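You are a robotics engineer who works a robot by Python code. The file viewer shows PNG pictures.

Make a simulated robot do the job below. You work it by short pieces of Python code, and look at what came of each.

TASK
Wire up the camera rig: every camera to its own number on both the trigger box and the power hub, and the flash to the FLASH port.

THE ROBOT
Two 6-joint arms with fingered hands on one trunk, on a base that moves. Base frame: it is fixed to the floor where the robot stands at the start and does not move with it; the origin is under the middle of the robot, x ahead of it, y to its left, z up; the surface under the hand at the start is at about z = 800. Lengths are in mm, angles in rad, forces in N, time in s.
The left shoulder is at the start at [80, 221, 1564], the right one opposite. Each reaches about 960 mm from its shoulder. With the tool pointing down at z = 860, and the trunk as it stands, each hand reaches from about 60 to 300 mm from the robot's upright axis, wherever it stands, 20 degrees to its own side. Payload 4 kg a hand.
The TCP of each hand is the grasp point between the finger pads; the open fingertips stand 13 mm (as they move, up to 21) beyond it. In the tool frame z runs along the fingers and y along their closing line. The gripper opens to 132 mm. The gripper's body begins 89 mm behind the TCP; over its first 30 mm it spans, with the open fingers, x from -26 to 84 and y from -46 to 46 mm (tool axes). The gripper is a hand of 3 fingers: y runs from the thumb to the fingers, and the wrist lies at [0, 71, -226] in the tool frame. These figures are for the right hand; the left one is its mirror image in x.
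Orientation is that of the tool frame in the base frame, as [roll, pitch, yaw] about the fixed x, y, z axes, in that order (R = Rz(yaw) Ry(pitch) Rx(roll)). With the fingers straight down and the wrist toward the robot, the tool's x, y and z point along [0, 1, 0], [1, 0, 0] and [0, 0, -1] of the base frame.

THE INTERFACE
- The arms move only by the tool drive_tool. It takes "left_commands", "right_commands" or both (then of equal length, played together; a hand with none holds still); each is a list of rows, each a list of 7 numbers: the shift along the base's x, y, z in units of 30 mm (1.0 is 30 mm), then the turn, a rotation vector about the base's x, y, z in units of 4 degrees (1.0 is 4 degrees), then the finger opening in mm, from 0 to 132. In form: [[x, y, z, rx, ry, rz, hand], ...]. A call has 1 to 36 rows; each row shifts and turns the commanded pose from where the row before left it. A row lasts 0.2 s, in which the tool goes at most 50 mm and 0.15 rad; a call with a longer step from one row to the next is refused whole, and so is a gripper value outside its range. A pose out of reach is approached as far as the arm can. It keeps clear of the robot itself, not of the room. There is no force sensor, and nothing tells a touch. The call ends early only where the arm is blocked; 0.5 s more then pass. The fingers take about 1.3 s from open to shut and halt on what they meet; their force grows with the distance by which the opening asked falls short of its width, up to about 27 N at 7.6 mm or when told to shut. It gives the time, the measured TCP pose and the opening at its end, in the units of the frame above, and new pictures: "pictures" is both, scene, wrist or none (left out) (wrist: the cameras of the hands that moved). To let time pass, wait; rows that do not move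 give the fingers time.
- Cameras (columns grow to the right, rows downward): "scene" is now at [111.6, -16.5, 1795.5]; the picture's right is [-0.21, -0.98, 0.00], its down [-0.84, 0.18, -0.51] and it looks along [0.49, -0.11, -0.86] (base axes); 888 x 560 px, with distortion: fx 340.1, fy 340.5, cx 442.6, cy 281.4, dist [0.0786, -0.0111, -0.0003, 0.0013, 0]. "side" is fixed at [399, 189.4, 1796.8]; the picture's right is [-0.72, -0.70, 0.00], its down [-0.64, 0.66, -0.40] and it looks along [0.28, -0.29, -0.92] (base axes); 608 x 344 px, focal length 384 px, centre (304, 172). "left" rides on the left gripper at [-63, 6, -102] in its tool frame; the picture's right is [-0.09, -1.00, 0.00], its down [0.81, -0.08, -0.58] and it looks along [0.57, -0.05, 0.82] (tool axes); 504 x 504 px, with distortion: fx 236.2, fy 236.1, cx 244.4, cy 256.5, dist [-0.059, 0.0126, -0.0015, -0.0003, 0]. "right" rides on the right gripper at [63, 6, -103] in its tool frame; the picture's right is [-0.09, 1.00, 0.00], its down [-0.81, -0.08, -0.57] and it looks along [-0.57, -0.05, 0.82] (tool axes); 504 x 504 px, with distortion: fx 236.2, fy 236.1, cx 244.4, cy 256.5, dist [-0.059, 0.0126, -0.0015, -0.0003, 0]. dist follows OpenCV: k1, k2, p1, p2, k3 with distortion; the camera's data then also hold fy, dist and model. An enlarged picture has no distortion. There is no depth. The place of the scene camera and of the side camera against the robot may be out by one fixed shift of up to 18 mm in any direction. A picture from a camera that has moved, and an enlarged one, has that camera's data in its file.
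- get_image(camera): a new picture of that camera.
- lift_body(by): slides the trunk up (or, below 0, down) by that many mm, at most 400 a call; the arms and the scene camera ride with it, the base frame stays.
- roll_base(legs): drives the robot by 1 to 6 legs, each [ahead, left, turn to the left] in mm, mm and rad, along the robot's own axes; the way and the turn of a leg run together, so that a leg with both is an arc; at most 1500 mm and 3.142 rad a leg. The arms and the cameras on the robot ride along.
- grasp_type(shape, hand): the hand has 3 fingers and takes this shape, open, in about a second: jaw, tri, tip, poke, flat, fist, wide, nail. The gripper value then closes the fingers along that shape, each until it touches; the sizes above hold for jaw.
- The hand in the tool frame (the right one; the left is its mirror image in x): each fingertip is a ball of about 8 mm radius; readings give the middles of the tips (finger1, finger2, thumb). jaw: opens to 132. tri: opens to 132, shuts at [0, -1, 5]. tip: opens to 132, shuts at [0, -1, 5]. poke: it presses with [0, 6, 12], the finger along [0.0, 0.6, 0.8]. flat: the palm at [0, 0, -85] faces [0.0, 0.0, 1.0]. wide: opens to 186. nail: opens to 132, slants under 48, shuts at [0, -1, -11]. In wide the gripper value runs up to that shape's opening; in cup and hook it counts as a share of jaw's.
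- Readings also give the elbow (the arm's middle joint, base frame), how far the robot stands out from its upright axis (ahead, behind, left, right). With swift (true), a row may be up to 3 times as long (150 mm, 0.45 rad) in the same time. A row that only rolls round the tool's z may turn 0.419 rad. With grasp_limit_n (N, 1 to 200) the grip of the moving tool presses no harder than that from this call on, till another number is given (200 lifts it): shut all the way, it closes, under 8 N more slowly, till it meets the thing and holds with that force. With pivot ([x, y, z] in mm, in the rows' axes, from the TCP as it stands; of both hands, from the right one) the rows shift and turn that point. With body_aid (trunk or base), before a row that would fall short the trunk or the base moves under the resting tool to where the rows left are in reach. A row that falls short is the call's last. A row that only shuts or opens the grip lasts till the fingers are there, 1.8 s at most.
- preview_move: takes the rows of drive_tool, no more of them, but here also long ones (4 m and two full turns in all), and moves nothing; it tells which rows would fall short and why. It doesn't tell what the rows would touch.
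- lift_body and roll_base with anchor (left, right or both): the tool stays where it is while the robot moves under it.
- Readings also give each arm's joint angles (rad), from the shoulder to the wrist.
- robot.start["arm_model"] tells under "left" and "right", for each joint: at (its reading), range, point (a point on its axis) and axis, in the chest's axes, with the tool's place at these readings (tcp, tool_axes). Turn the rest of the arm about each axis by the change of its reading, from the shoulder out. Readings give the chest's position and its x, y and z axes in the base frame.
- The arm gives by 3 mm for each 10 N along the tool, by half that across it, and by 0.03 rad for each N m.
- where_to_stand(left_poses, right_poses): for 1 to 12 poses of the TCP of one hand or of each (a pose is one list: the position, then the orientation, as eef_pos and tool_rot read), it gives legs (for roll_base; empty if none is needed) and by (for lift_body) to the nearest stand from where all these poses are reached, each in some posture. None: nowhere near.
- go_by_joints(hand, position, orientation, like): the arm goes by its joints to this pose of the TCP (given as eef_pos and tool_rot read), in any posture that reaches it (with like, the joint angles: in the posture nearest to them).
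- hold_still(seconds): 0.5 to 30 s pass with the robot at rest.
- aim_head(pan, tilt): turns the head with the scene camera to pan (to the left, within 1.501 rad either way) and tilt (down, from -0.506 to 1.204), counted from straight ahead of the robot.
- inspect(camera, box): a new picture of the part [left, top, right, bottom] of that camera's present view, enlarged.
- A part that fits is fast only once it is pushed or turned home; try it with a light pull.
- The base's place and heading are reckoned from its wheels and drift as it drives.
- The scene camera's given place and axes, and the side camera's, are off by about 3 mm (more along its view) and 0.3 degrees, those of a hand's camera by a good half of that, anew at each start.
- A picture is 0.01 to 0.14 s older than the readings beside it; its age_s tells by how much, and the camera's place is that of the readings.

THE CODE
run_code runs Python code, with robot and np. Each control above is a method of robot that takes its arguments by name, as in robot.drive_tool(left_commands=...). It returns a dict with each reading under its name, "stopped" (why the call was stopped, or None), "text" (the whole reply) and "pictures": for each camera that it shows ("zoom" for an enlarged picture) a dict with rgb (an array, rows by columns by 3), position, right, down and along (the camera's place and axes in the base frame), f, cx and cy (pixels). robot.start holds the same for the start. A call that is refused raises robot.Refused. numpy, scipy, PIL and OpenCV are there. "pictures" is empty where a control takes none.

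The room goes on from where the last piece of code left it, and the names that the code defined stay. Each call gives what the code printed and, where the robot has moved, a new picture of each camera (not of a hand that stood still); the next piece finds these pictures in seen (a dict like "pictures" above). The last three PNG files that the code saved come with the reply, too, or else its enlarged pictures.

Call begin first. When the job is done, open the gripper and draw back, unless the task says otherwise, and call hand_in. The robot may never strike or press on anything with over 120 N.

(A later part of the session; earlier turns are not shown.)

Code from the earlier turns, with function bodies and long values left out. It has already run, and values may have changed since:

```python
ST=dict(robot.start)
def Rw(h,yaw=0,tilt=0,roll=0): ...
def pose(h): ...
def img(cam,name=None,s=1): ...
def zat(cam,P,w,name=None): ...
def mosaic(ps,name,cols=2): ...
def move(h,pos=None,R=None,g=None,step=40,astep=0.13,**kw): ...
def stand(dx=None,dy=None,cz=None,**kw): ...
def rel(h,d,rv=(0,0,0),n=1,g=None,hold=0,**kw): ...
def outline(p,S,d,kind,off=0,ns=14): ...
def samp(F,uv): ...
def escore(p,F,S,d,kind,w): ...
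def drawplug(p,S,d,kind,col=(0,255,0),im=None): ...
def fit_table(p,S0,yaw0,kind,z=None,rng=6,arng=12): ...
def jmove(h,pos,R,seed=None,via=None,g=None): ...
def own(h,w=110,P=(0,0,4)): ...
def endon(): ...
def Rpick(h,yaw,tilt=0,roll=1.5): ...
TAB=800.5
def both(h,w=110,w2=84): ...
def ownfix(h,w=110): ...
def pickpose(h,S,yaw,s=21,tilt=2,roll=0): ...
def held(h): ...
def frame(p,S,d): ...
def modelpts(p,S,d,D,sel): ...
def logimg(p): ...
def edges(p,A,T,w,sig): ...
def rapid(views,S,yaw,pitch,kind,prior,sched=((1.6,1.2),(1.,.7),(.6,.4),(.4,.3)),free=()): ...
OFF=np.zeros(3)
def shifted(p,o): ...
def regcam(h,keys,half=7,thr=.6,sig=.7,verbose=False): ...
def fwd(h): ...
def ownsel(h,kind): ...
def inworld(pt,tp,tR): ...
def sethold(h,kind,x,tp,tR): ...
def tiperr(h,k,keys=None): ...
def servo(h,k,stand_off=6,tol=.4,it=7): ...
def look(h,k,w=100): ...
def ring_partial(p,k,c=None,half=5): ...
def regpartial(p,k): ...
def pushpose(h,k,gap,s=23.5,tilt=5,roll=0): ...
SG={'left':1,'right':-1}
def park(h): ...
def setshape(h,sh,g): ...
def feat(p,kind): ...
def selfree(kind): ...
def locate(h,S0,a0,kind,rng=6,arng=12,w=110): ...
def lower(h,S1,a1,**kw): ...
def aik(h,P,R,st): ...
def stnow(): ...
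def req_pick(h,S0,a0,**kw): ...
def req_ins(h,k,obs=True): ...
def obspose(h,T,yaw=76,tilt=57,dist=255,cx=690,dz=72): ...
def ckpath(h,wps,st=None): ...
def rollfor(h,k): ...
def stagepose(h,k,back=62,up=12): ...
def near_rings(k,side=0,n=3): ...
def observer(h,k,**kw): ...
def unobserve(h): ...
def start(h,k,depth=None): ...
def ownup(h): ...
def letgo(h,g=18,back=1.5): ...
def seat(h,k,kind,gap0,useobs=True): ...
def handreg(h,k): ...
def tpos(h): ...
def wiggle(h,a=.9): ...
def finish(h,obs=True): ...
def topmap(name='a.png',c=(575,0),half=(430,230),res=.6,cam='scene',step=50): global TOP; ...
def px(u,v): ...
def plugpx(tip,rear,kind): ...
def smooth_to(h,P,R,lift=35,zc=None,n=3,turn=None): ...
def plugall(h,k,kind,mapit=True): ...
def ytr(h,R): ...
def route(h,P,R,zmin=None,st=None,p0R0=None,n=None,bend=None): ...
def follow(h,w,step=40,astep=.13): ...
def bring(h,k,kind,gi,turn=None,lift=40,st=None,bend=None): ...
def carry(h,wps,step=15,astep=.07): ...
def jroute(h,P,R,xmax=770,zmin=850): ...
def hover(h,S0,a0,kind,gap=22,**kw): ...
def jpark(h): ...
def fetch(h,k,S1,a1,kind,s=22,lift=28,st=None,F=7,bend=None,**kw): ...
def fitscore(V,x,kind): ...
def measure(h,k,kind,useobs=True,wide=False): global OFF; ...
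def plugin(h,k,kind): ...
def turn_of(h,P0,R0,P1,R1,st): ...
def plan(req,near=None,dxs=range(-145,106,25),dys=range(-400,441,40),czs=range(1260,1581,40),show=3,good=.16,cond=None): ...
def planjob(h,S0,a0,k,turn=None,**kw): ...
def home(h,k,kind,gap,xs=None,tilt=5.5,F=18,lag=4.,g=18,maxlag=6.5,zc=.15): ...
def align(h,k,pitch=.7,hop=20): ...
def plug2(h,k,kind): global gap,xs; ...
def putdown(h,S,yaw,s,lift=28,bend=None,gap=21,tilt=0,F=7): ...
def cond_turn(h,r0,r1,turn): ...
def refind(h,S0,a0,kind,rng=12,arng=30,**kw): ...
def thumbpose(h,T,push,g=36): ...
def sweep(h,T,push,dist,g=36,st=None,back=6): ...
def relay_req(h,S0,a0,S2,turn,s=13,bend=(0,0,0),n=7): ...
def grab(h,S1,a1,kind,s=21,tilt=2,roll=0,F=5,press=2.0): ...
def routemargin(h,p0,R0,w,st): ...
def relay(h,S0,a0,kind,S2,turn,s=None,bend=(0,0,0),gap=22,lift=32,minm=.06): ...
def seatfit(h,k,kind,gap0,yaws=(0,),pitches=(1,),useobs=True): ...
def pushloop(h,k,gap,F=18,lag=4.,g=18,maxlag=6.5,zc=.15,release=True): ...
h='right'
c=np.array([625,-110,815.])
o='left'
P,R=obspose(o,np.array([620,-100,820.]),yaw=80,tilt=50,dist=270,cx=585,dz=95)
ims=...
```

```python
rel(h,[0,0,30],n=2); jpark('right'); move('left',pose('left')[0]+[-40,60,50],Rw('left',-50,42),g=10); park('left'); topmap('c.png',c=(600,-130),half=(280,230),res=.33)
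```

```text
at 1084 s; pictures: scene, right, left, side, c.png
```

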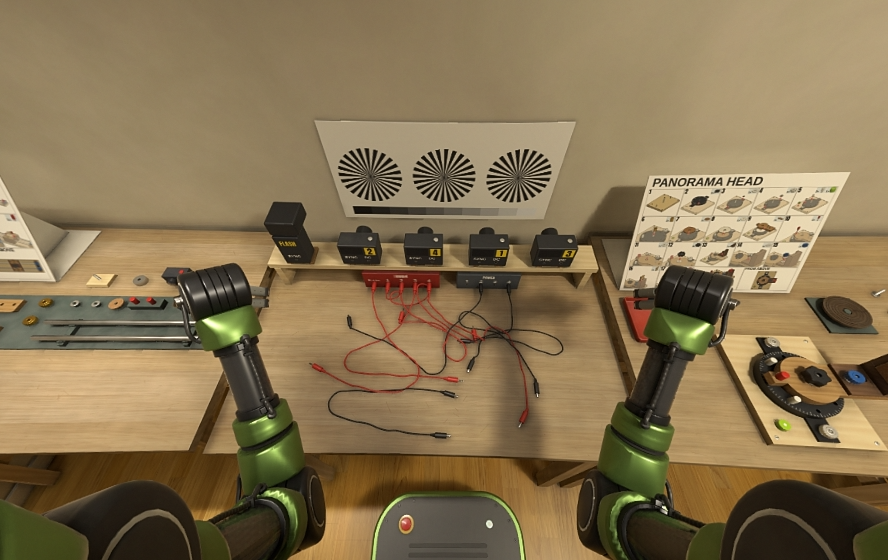

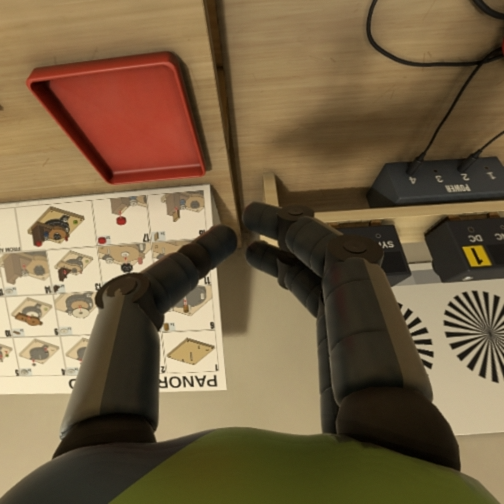

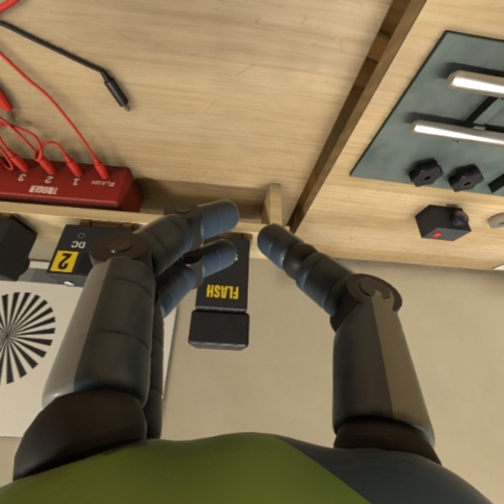

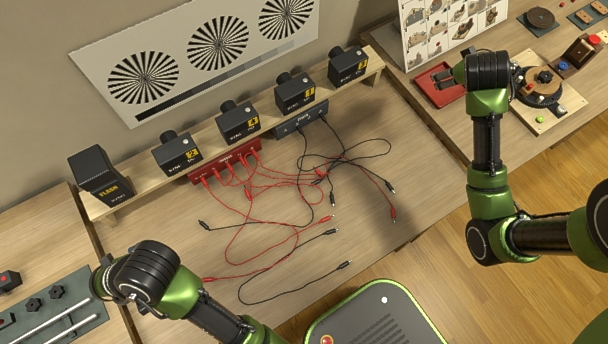

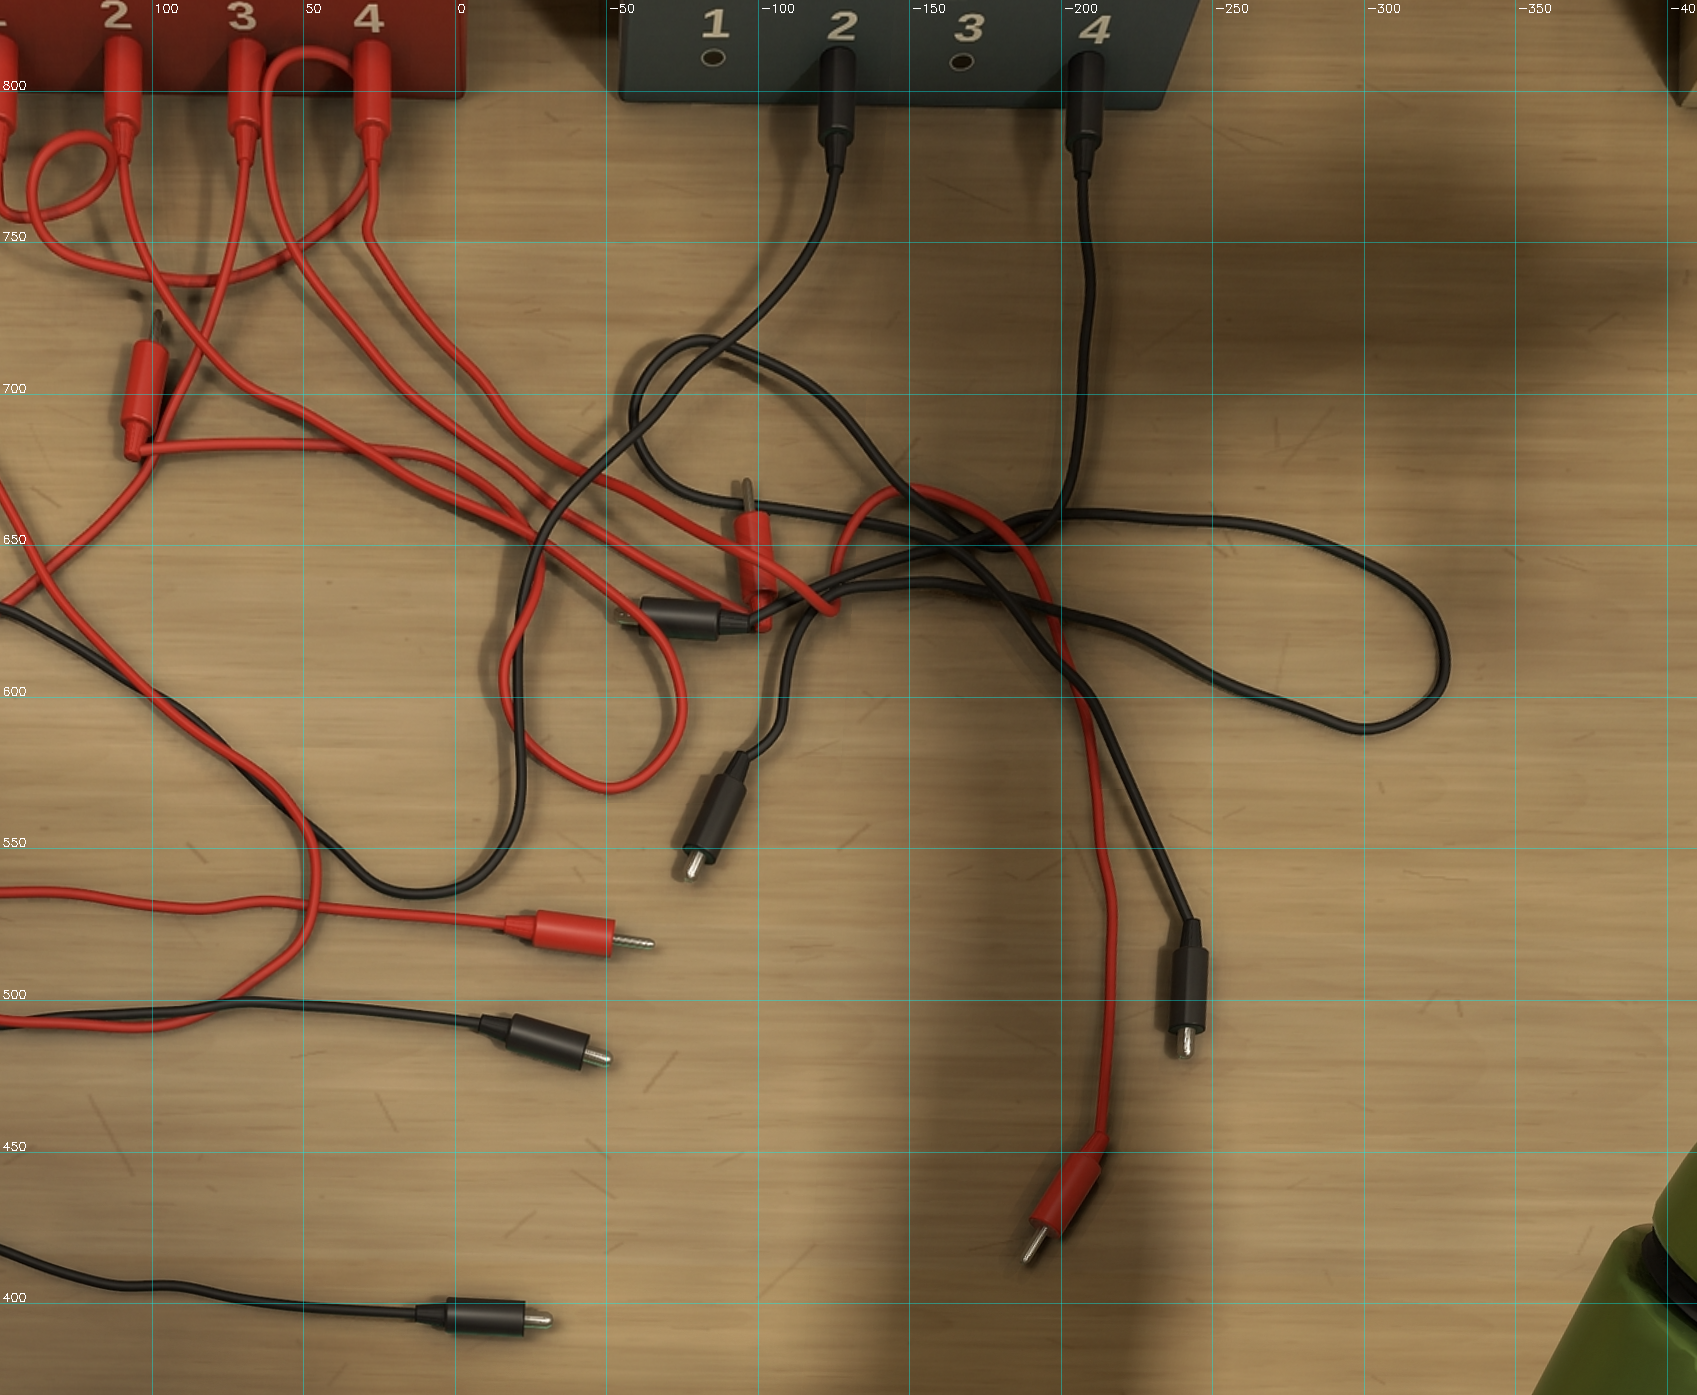

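```python
S0,a0=plugpx((690,881),(742,752),'K'); print(S0,a0)
for hh,Sa,aa,S2,turn in [('left',np.array([535.,-120]),165,(725,-320),-200),('left',np.array([535.,-120]),165,(725,-310),-170),('left',S0,a0,(725,-320),-190)]:
    req,cond=relay_req(hh,Sa,aa,S2,turn,12.5,(40,40,70)); mids=[(hh,P,Rw(hh,ytr(hh,R)[0],0,-SG[hh]*25)) for _,P,R in req[4:]]
    st,m=plan(req[:4]+mids,cond=cond,show=2)
    p0=req[0][1]*[1,1,0]+[0,0,TAB+40]; w=route(hh,req[2][1]*[1,1,0]+[0,0,TAB+40],req[2][2],st=st,p0R0=(p0,req[0][2]),bend=(30,40,70)); print(routemargin(hh,p0,req[0][2],w,st),[(np.round(a).tolist(),np.round(ytr(hh,b)).tolist()) for a,b in w])
```

```text
[552.02 -85.14] 158.04559814158262
plan [(0.05, [105, -400, 1500]), (-0.02, [80, -360, 1460])]
turn -200
0.13682553339198567 [([574.0, -130.0, 862.0], [145.0, -0.0, -20.0]), ([599.0, -138.0, 882.0], [125.0, -0.0, -30.0]), ([623.0, -149.0, 897.0], [105.0, -0.0, -35.0]), ([644.0, -162.0, 907.0], [85.0, -0.0, -35.0]), ([663.0, -180.0, 910.0], [65.0, -0.0, -35.0]), ([678.0, -201.0, 907.0], [45.0, -0.0, -30.0]), ([691.0, -226.0, 897.0], [25.0, -0.0, -15.0]), ([702.0, -255.0, 882.0], [5.0, -0.0, 0.0]), ([710.0, -285.0, 862.0], [-15.0, -0.0, 0.0]), ([718.0, -317.0, 840.0], [-35.0, -0.0, 0.0])]
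plan [(-0.04, [105, -400, 1460]), (-0.13, [80, -360, 1420])]
turn -170
0.06452411906927291 [([580.0, -131.0, 867.0], [144.0, -0.0, -30.0]), ([611.0, -142.0, 890.0], [123.0, -0.0, -35.0]), ([638.0, -157.0, 905.0], [101.0, 0.0, -40.0]), ([662.0, -178.0, 910.0], [80.0, 0.0, -40.0]), ([680.0, -205.0, 905.0], [59.0, -0.0, -40.0]), ([695.0, -237.0, 890.0], [38.0, -0.0, -30.0]), ([706.0, -274.0, 867.0], [16.0, 0.0, -5.0]), ([716.0, -313.0, 840.0], [-5.0, -0.0, 0.0])]
plan [(0.01, [105, -400, 1500]), (-0.03, [105, -320, 1460])]
turn -190
0.08697033300105628 [([591.0, -101.0, 864.0], [137.0, -0.0, -25.0]), ([617.0, -114.0, 885.0], [116.0, 0.0, -30.0]), ([641.0, -131.0, 901.0], [95.0, -0.0, -35.0]), ([662.0, -151.0, 909.0], [74.0, -0.0, -35.0]), ([679.0, -177.0, 909.0], [52.0, 0.0, -30.0]), ([692.0, -207.0, 901.0], [31.0, -0.0, -20.0]), ([703.0, -241.0, 885.0], [10.0, -0.0, 0.0]), ([711.0, -278.0, 864.0], [-11.0, -0.0, 0.0]), ([718.0, -317.0, 840.0], [-32.0, -0.0, 0.0])]
at 1084 s; pictures: none, as the robot has not moved
```

```python
h='right'
for S2,turn in [((745,-262),-90),((745,-262),-100),((745,-262),-110),((740,-150),-90),((740,-150),-100)]:
    req,cond=relay_req(h,S0,a0,S2,turn,12.5,(0,20,80)); print(S2,turn,end=' '); st,m=plan(req,cond=cond,show=2,good=.12)
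```

```text
(745, -262) -90 plan [(0.1, [105, 280, 1420]), (0.08, [105, 280, 1380])]
(745, -262) -100 plan [(-0.03, [105, 360, 1380]), (-0.05, [80, 360, 1340])]
(745, -262) -110 plan [(-0.16, [105, 280, 1260]), (-0.2, [105, 40, 1540])]
(740, -150) -90 plan [(0.08, [105, 400, 1420]), (0.06, [105, 360, 1460])]
(740, -150) -100 plan [(-0.06, [105, 440, 1420]), (-0.07, [105, 440, 1380])]
at 1084 s; pictures: none, as the robot has not moved
```

```python
S2=(732,-262); s=12.5
req,cond=relay_req(h,S0,a0,S2,-90,s,(0,20,80)); st,m=plan(req,cond=cond,show=2,good=.14)
stand(*st); S0,a0=S0+[0,0],a0
P,R=pickpose(h,S0,a0,s=s,tilt=0); w=jroute(h,P+[0,0,60],R)+[(P+[0,0,36],R)]; print(ckpath(h,w)); setshape(h,'nail',21); follow(h,w); rel(h,[0,0,0],hold=2)
S1,a1,sc,p,im=locate(h,S0,a0,'K',rng=10); print(S1,a1,sc); mosaic([im,img(h)],'a.png')
```

```text
plan [(0.11, [105, 280, 1420]), (0.08, [105, 280, 1380])]
base [103.47 271.59   0.  ] chest [ 103.56  268.53 1413.9 ]
(0.17, array([ 0.52,  0.07,  0.  ,  1.66,  0.71, -1.79,  1.57]))
[552.67 -86.19 806.1 ] 146.29554882101914 0.6727272727272727
at 1102 s; pictures: scene, right, left, side, a.png
```

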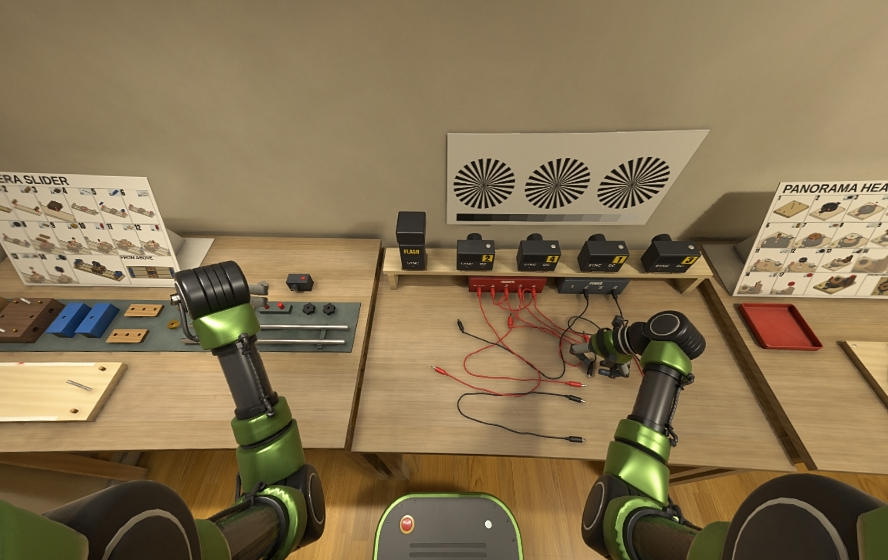

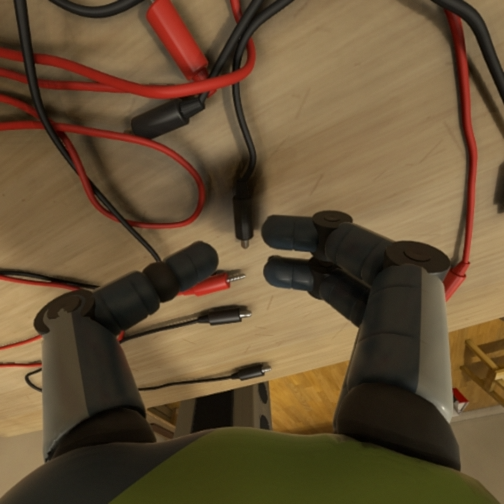

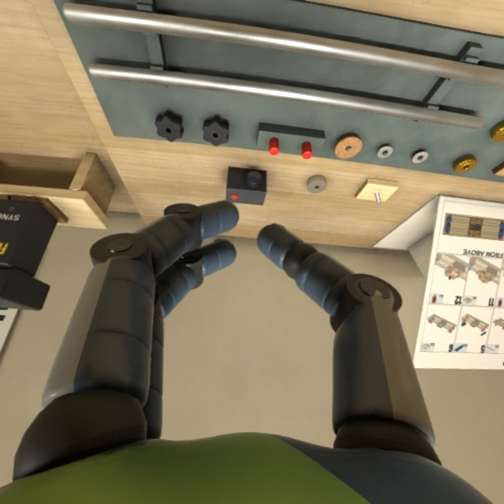

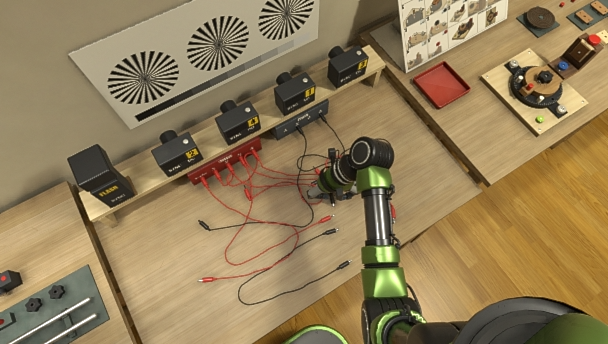

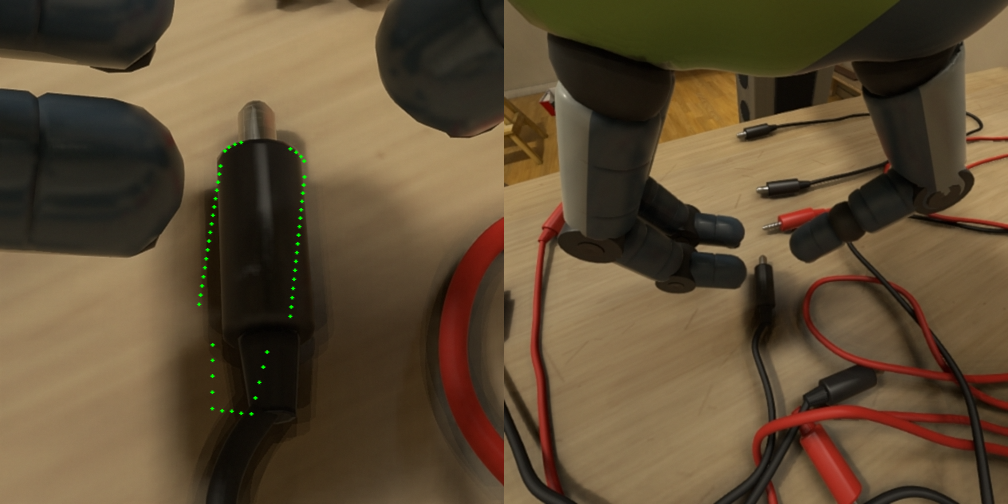

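```python
S1,a1,sc,p,im=locate(h,np.array([552.5,-85.5]),156.,'K',rng=2); print(S1,a1,sc)
s=11.5
if abs(a1-156)<4:
    lower(h,S1,a1,s=s,tilt=0); gi=grab(h,S1,a1,'K',s=s,tilt=0); mosaic([im]+gi+[img(h)],'a.png',3)
else: mosaic([im],'a.png')
```

```text
[552.14 -86.66 806.1 ] 155.58971200321565 0.9818181818181818
grab [552.17 -86.5  806.1 ] 156.0 0.98 [ -0.29   0.93 -15.12]
grab [552.54 -87.28 806.1 ] 155.8 0.93 [ 0.3  -0.3  -3.04]
down [563.82 -92.31 798.8 ]
gap 8.0
at 1109 s; pictures: scene, right, side, a.png
```

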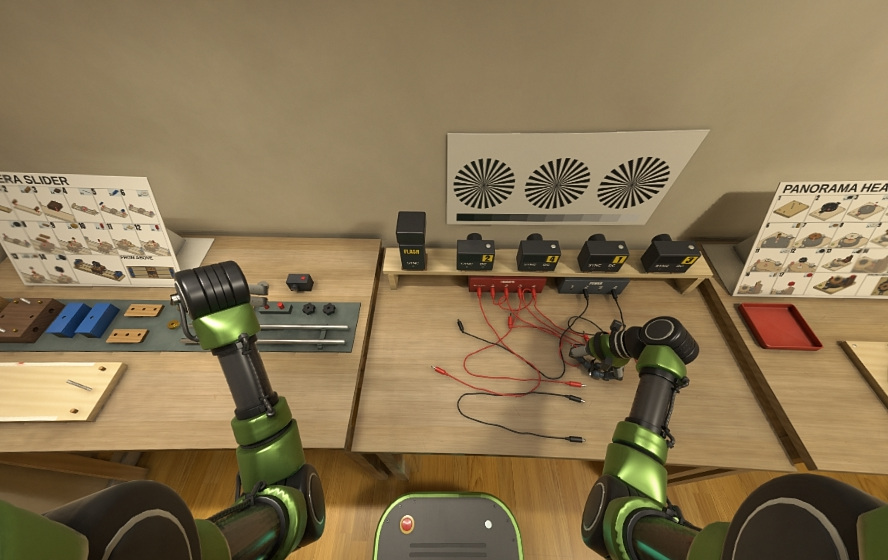

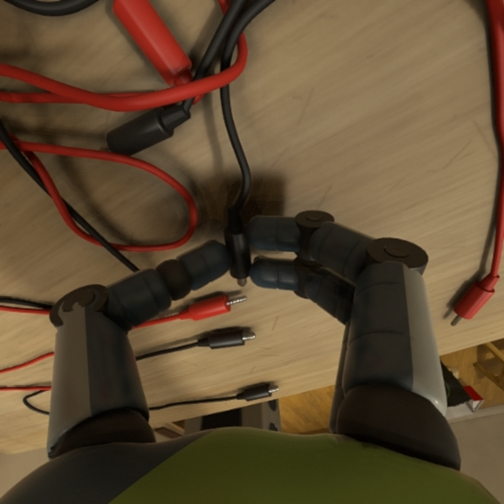

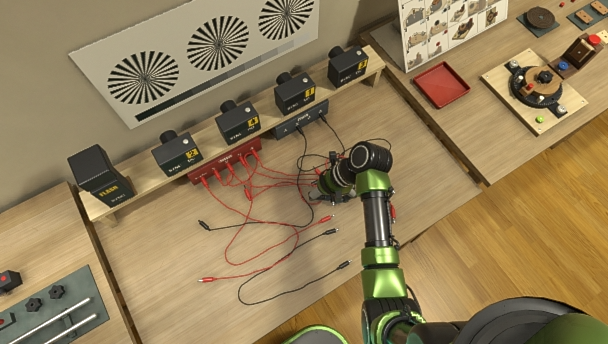

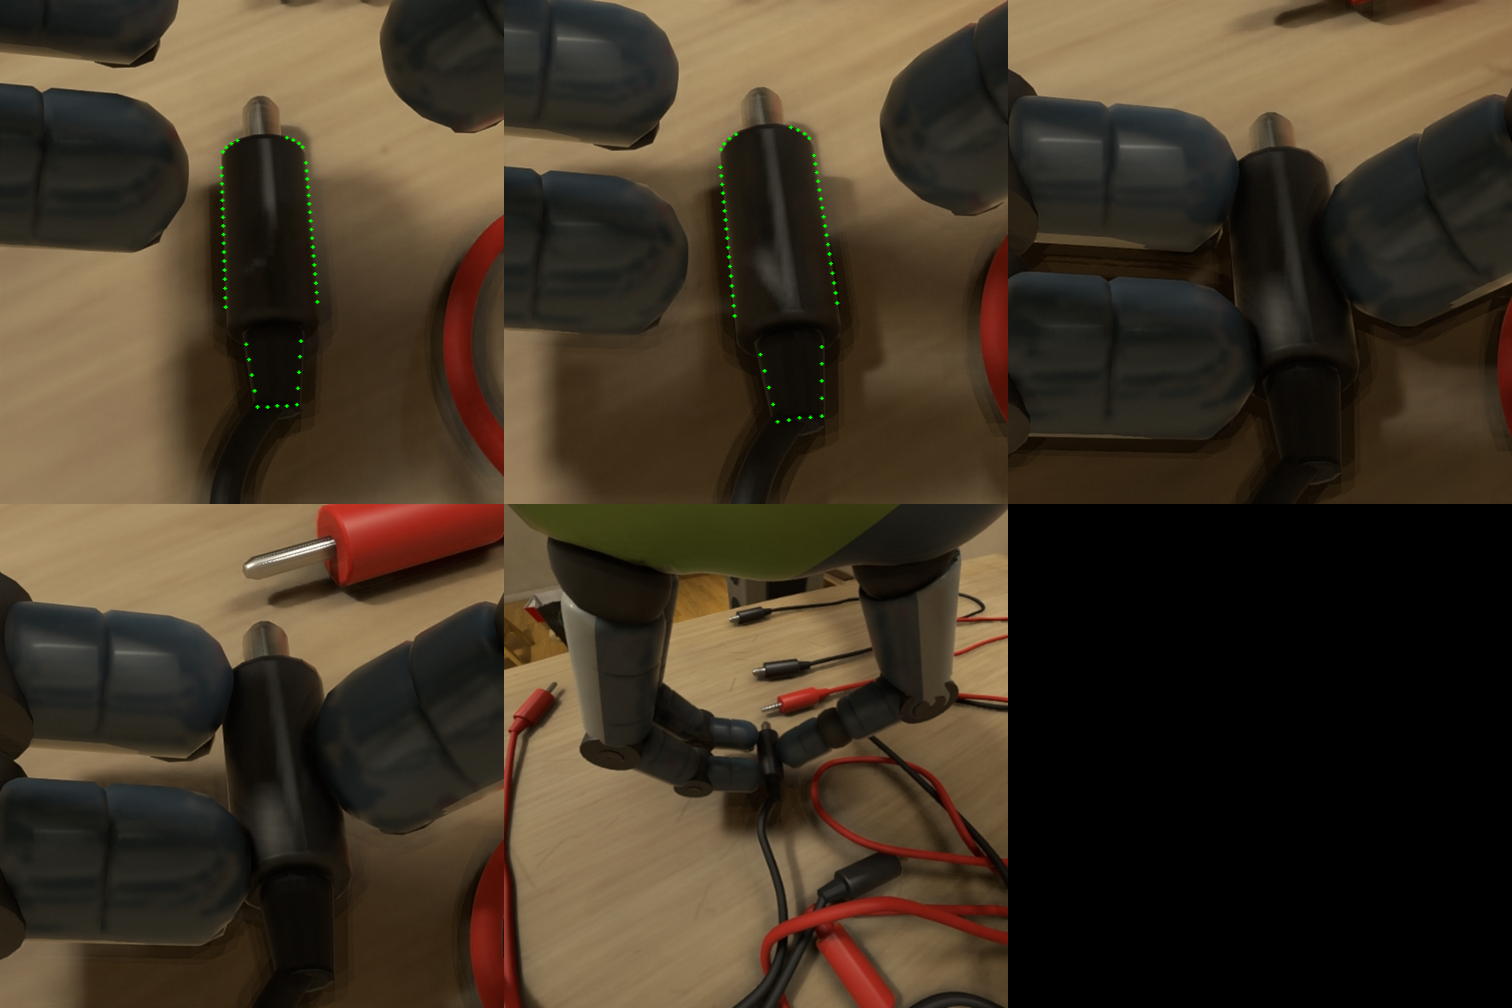

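```python
rel(h,[0,0,-15],n=3,hold=2); rel(h,[0,0,0],g=19,hold=2); rel(h,[0,0,5],hold=1)
S1,a1,sc,p,im=locate(h,S1,a1,'K',2,6); print(S1,a1,sc)
gi=grab(h,S1,a1,'K',s=s,tilt=0,press=3.2); rel(h,[0,0,0],g=0,grasp_limit_n=7); print(ST[h+'_finger_gap']); mosaic(gi,'a.png',3)
```

```text
[553.04 -85.97 806.1 ] 155.91850167338376 0.8909090909090909
grab [553.05 -85.98 806.1 ] 156.0 0.95 [ 0.53  2.21 -4.6 ]
grab [553.81 -84.84 806.1 ] 155.9 0.93 [-0.44  0.22 -3.39]
down [564.65 -89.65 797.5 ]
gap 8.4
7.7
at 1117 s; pictures: scene, side, a.png
```

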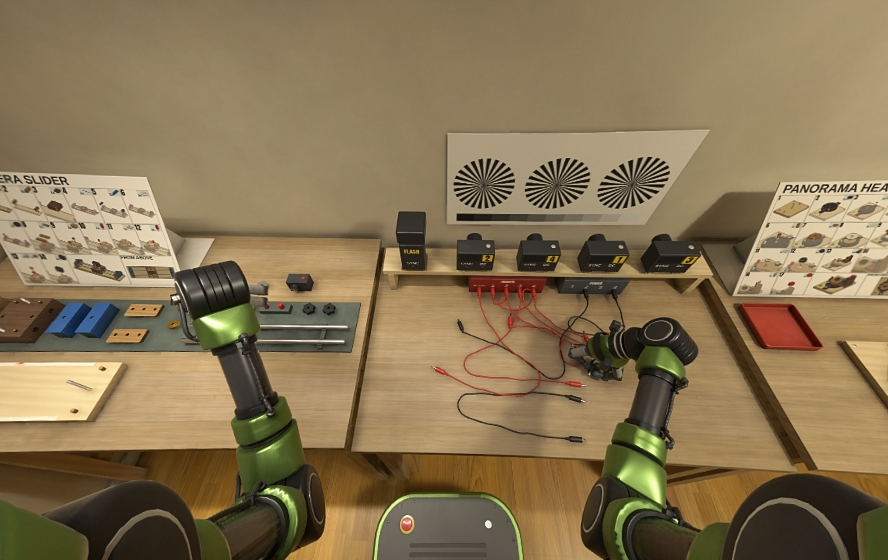

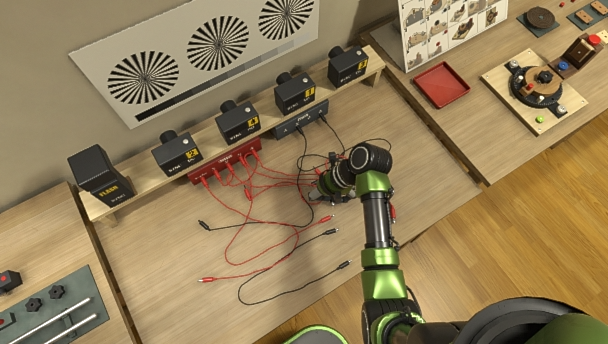

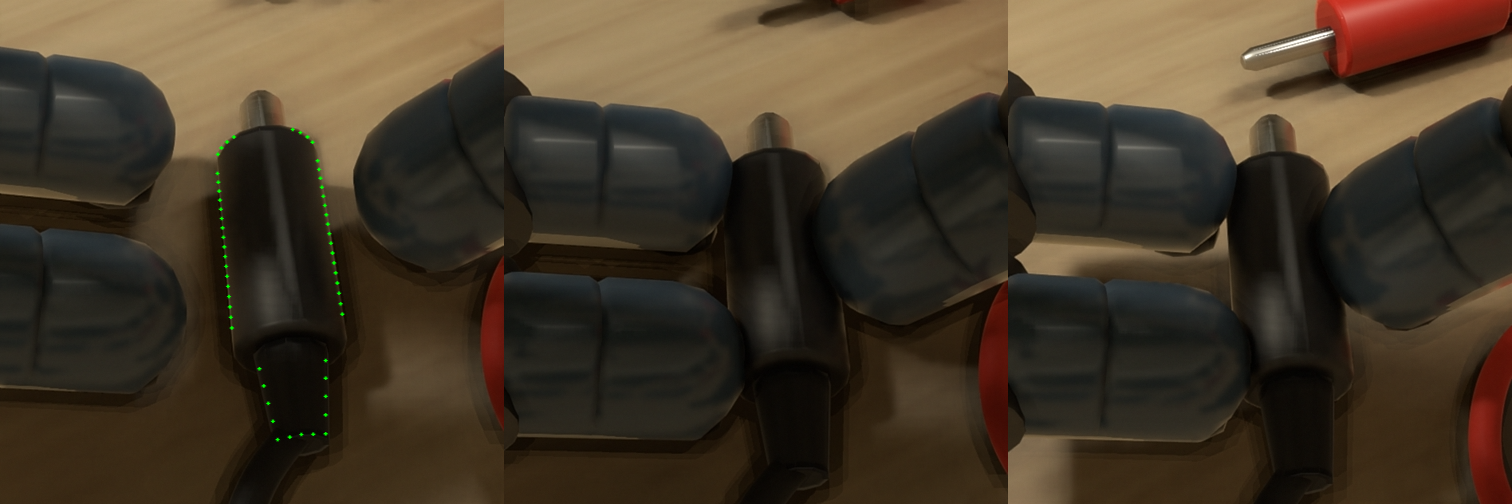

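```python
Pe,Re=pickpose(h,np.array(S2,float)-OFF[:2],a1-88,s=s,tilt=0)
W=[(np.array([575,-95,855.]),Rw(h,a1-8,0)),(np.array([610,-110,905.]),Rw(h,a1-30,0)),(np.array([660,-160,910.]),Rw(h,a1-55,0)),(np.array([700,-225,880.]),Rw(h,a1-75,0)),(Pe+[0,0,35],Re),(Pe+[0,0,1.5],Re)]
print([round(aik(h,a,b,stnow())[0],2) for a,b in W])
ims=[]
for w in W[:4]:
    if not carry(h,[w]): break
    ims.append(zat('side',np.array([650,-150,830.]),150))
mosaic(ims,'a.png',2)
```

```text
[np.float64(0.28), np.float64(0.39), 0.5, np.float64(0.27), np.float64(0.09), np.float64(0.11)]
carried to [577.45 -92.66 855.5 ] 7.4
carried to [ 607.83 -111.02  903.8 ] 7.4
carried to [ 660.14 -159.12  910.4 ] 7.4
carried to [ 702.54 -224.79  879.1 ] 7.2
at 1125 s; pictures: scene, right, side, a.png
```

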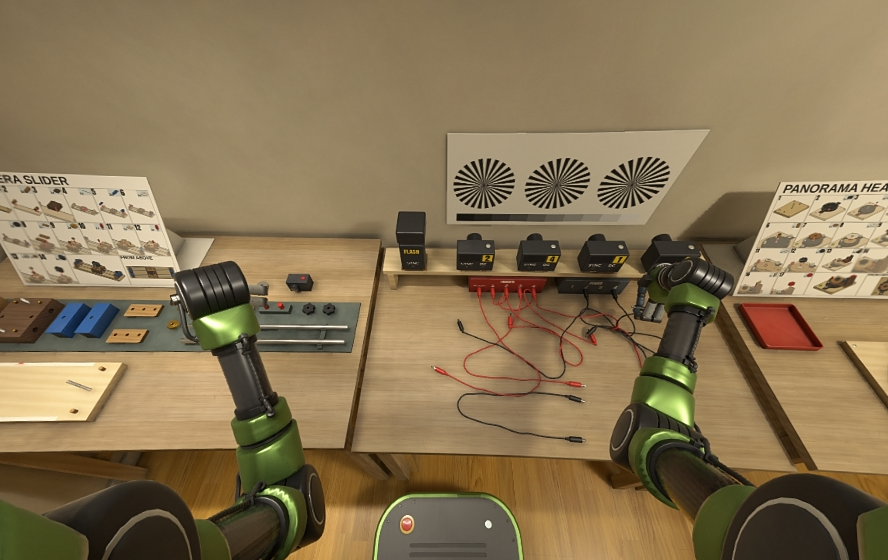

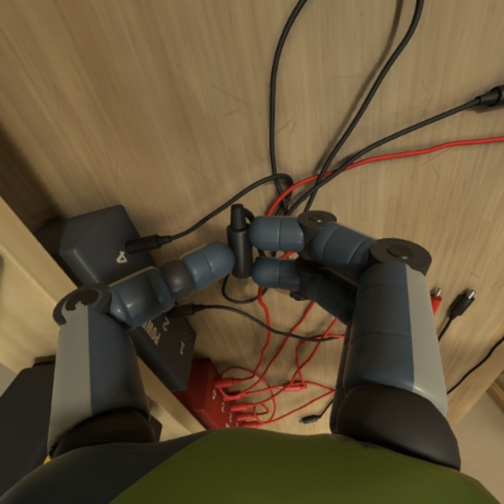

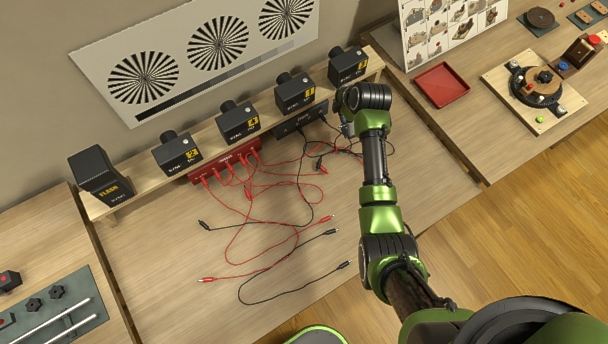

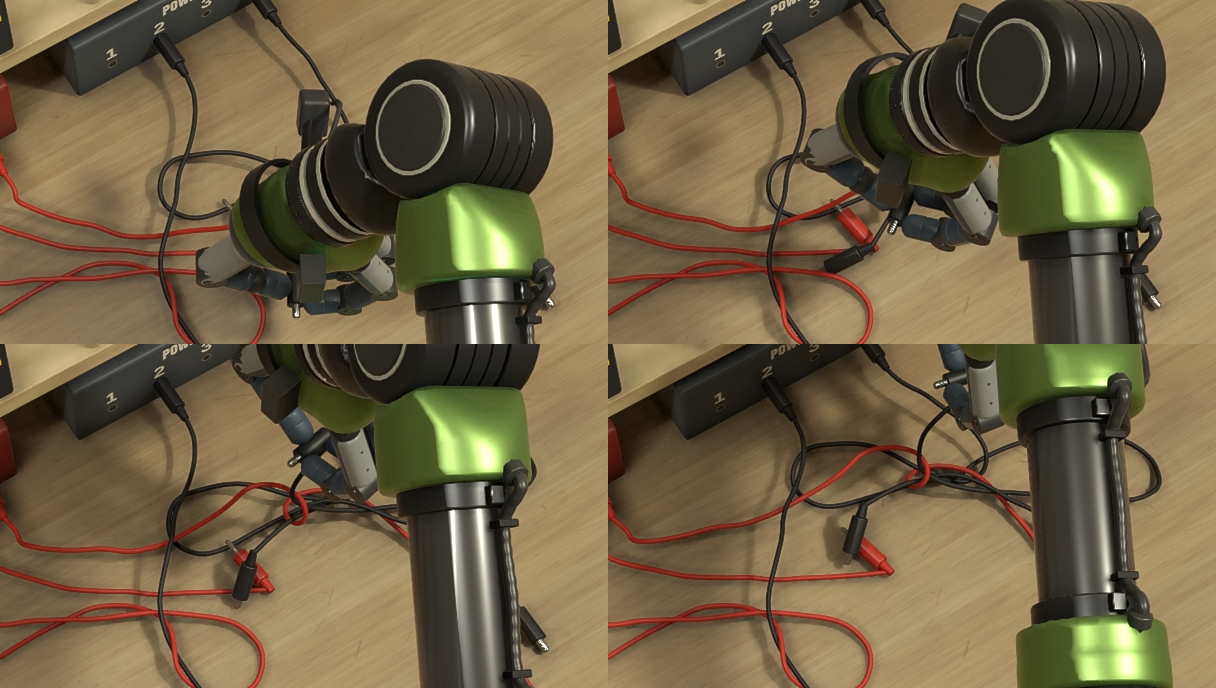

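```python
ok=carry(h,W[4:])
if ok:
    i0=zat('side',np.array([680,-200,810.]),150); rel(h,[0,0,0],g=21,hold=2); rel(h,[0,0,14],n=2,hold=3); i1=img(h); rel(h,[-20,0,50],n=4); mosaic([i0,i1],'a.png')
    jpark(h); stand(100,-30,1400); topmap('c.png',c=(600,-130),half=(280,230),res=.33)
```

```text
carried to [ 733.09 -275.12  801.4 ] 6.8
base [102.06 -27.94   0.01] chest [ 104.62  -27.04 1399.3 ]
at 1152 s; pictures: scene, right, left, side, a.png, c.png
```

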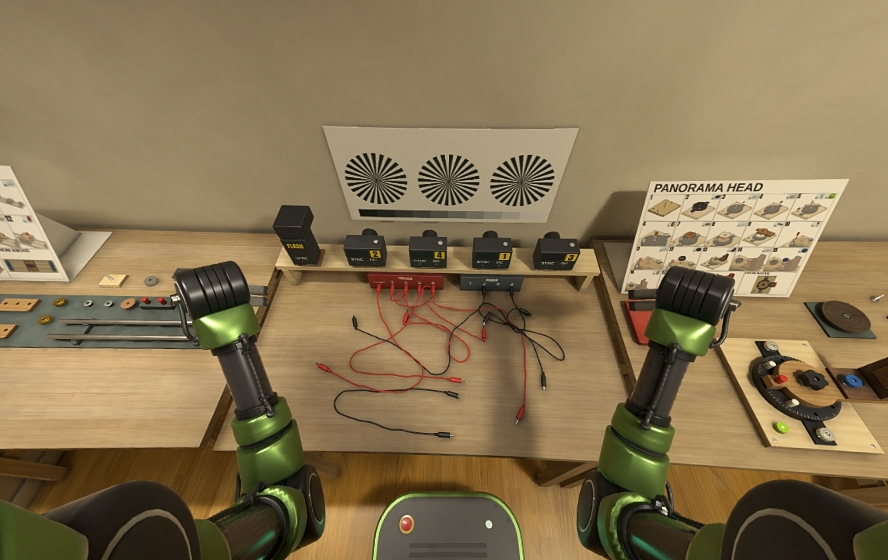

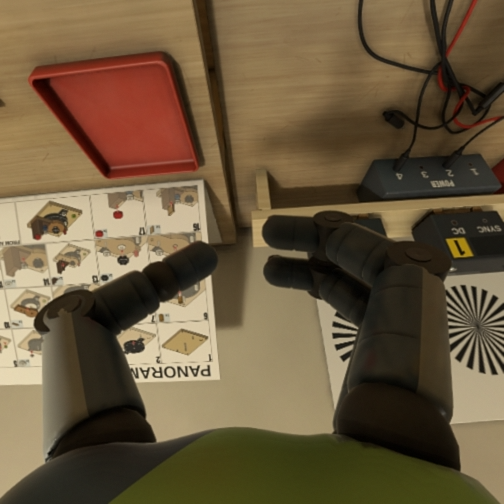

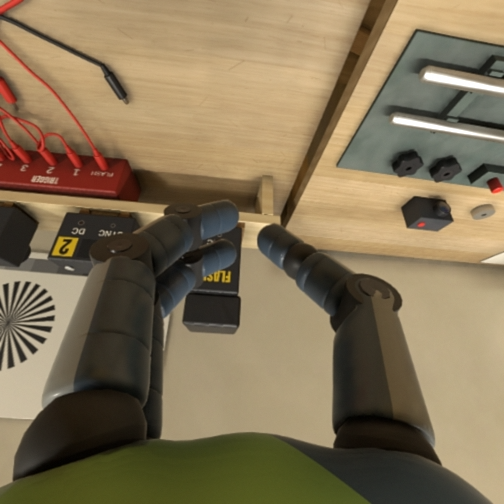

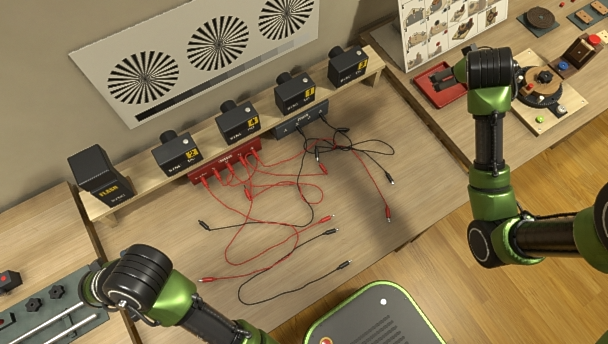

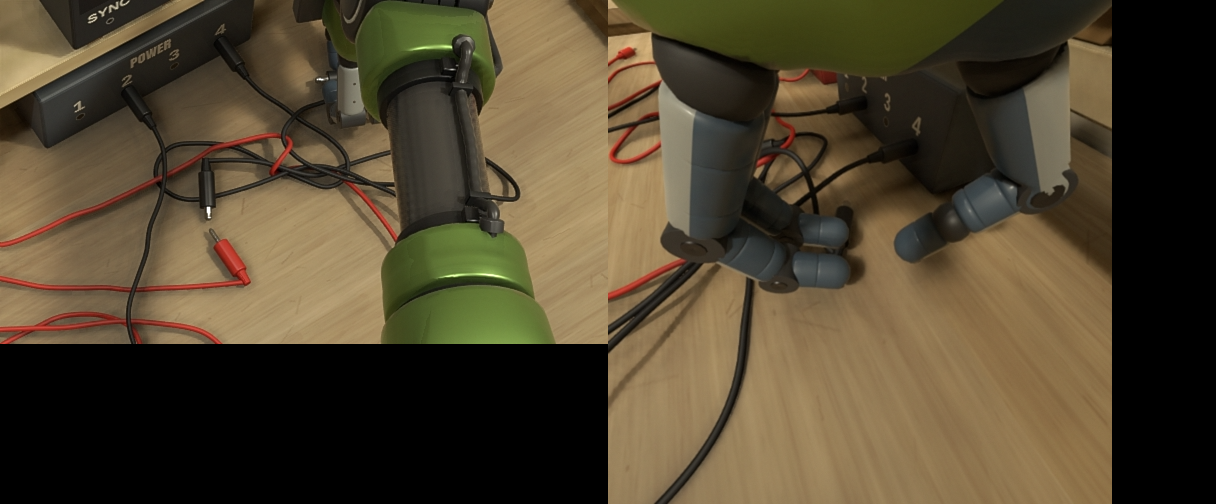

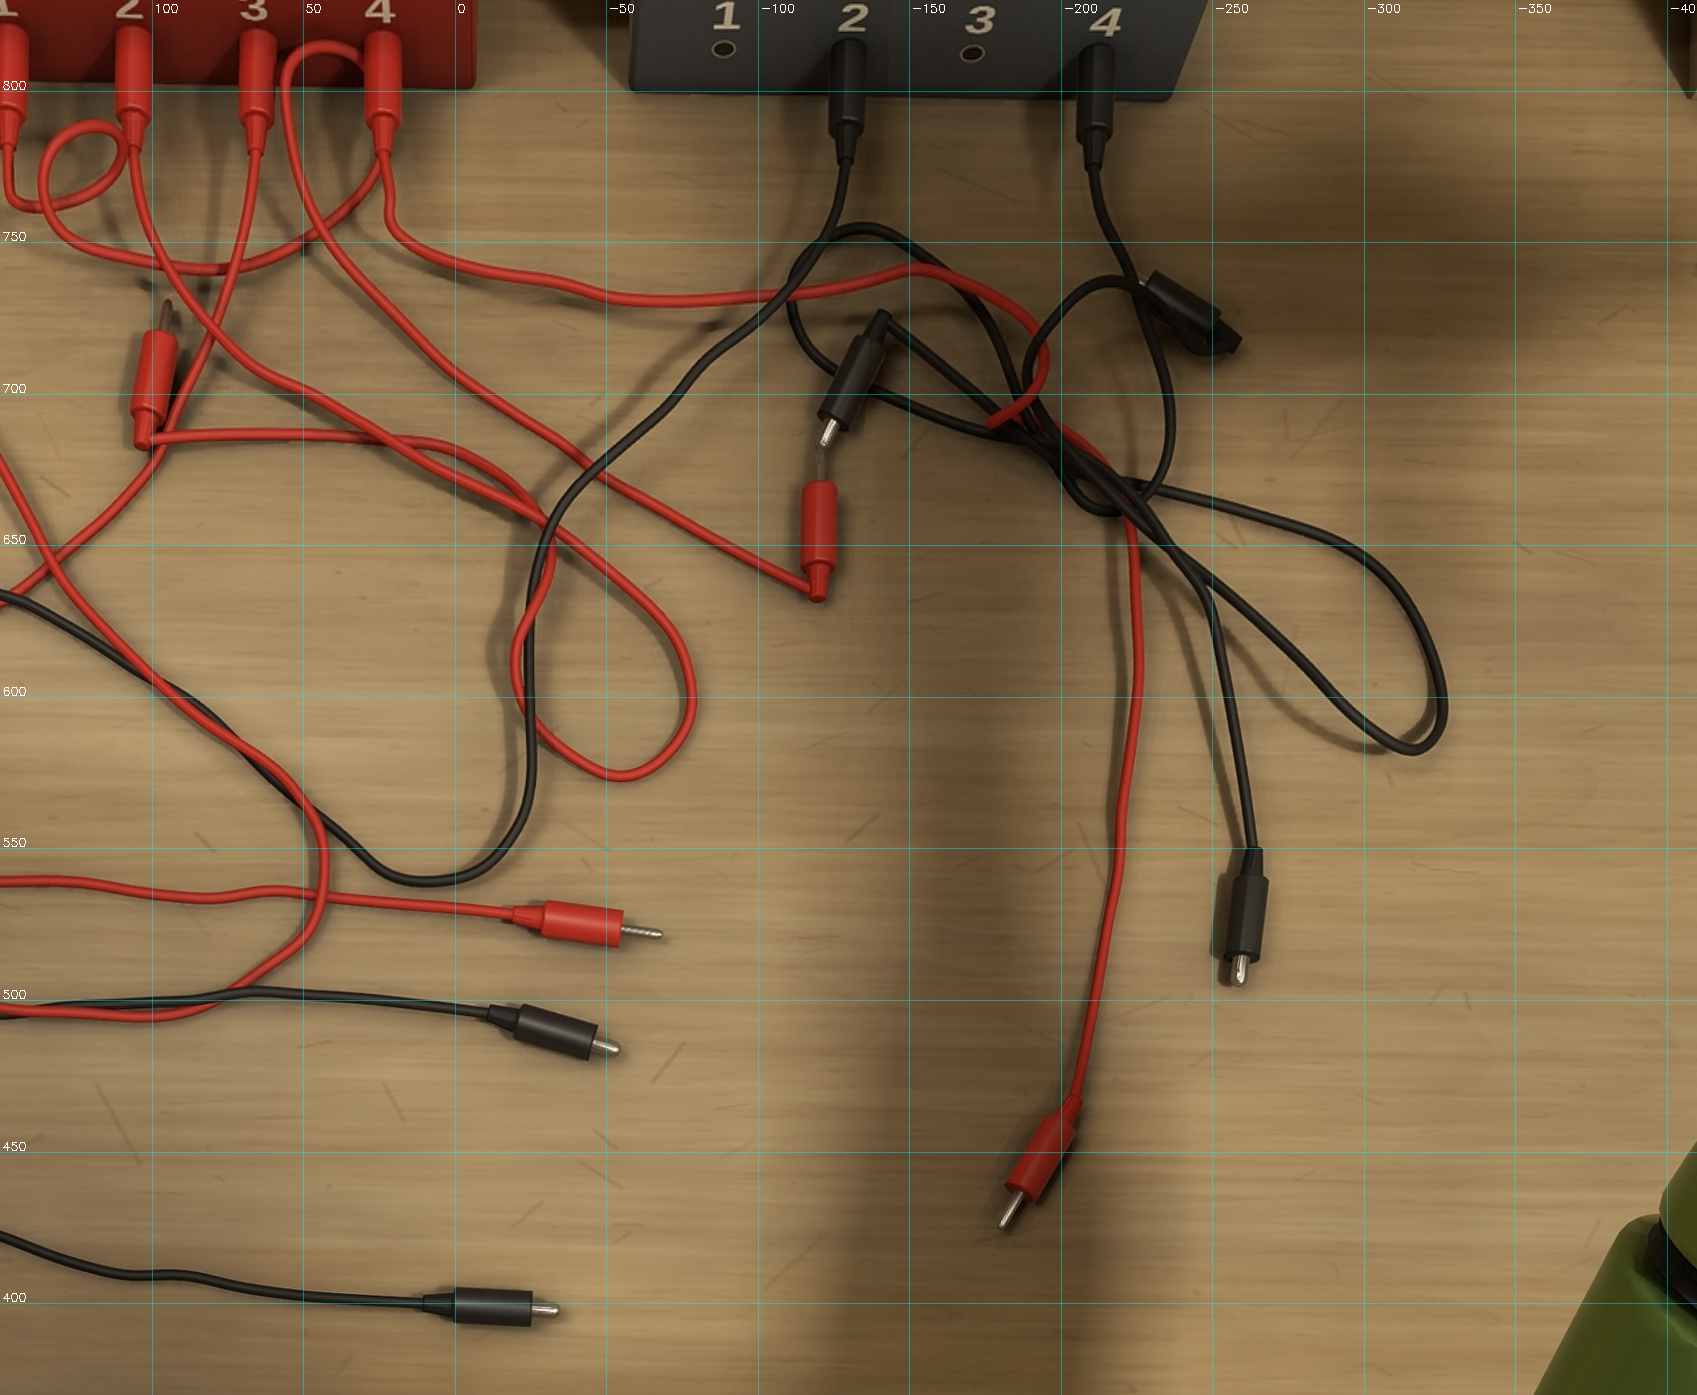

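```python
h='right'; P=np.array([690,-185,915.]); R=Rw(h,0,15); print(ckpath(h,[(P,R)])); setshape(h,'jaw',110); follow(h,jroute(h,P,R)); rel(h,[0,0,0],hold=2)
pA=zat(h,np.array([705,-135,808.]),130); pB=zat(h,np.array([725,-235,808.]),130); pC=zat(h,np.array([700,-185,808.]),130); mosaic([pA,pC,pB],'a.png',3)
```

```text
(0.17, array([-0.29,  0.27,  0.  ,  1.67, -0.77, -1.83, -1.44]))
at 1157 s; pictures: scene, right, side, a.png
```

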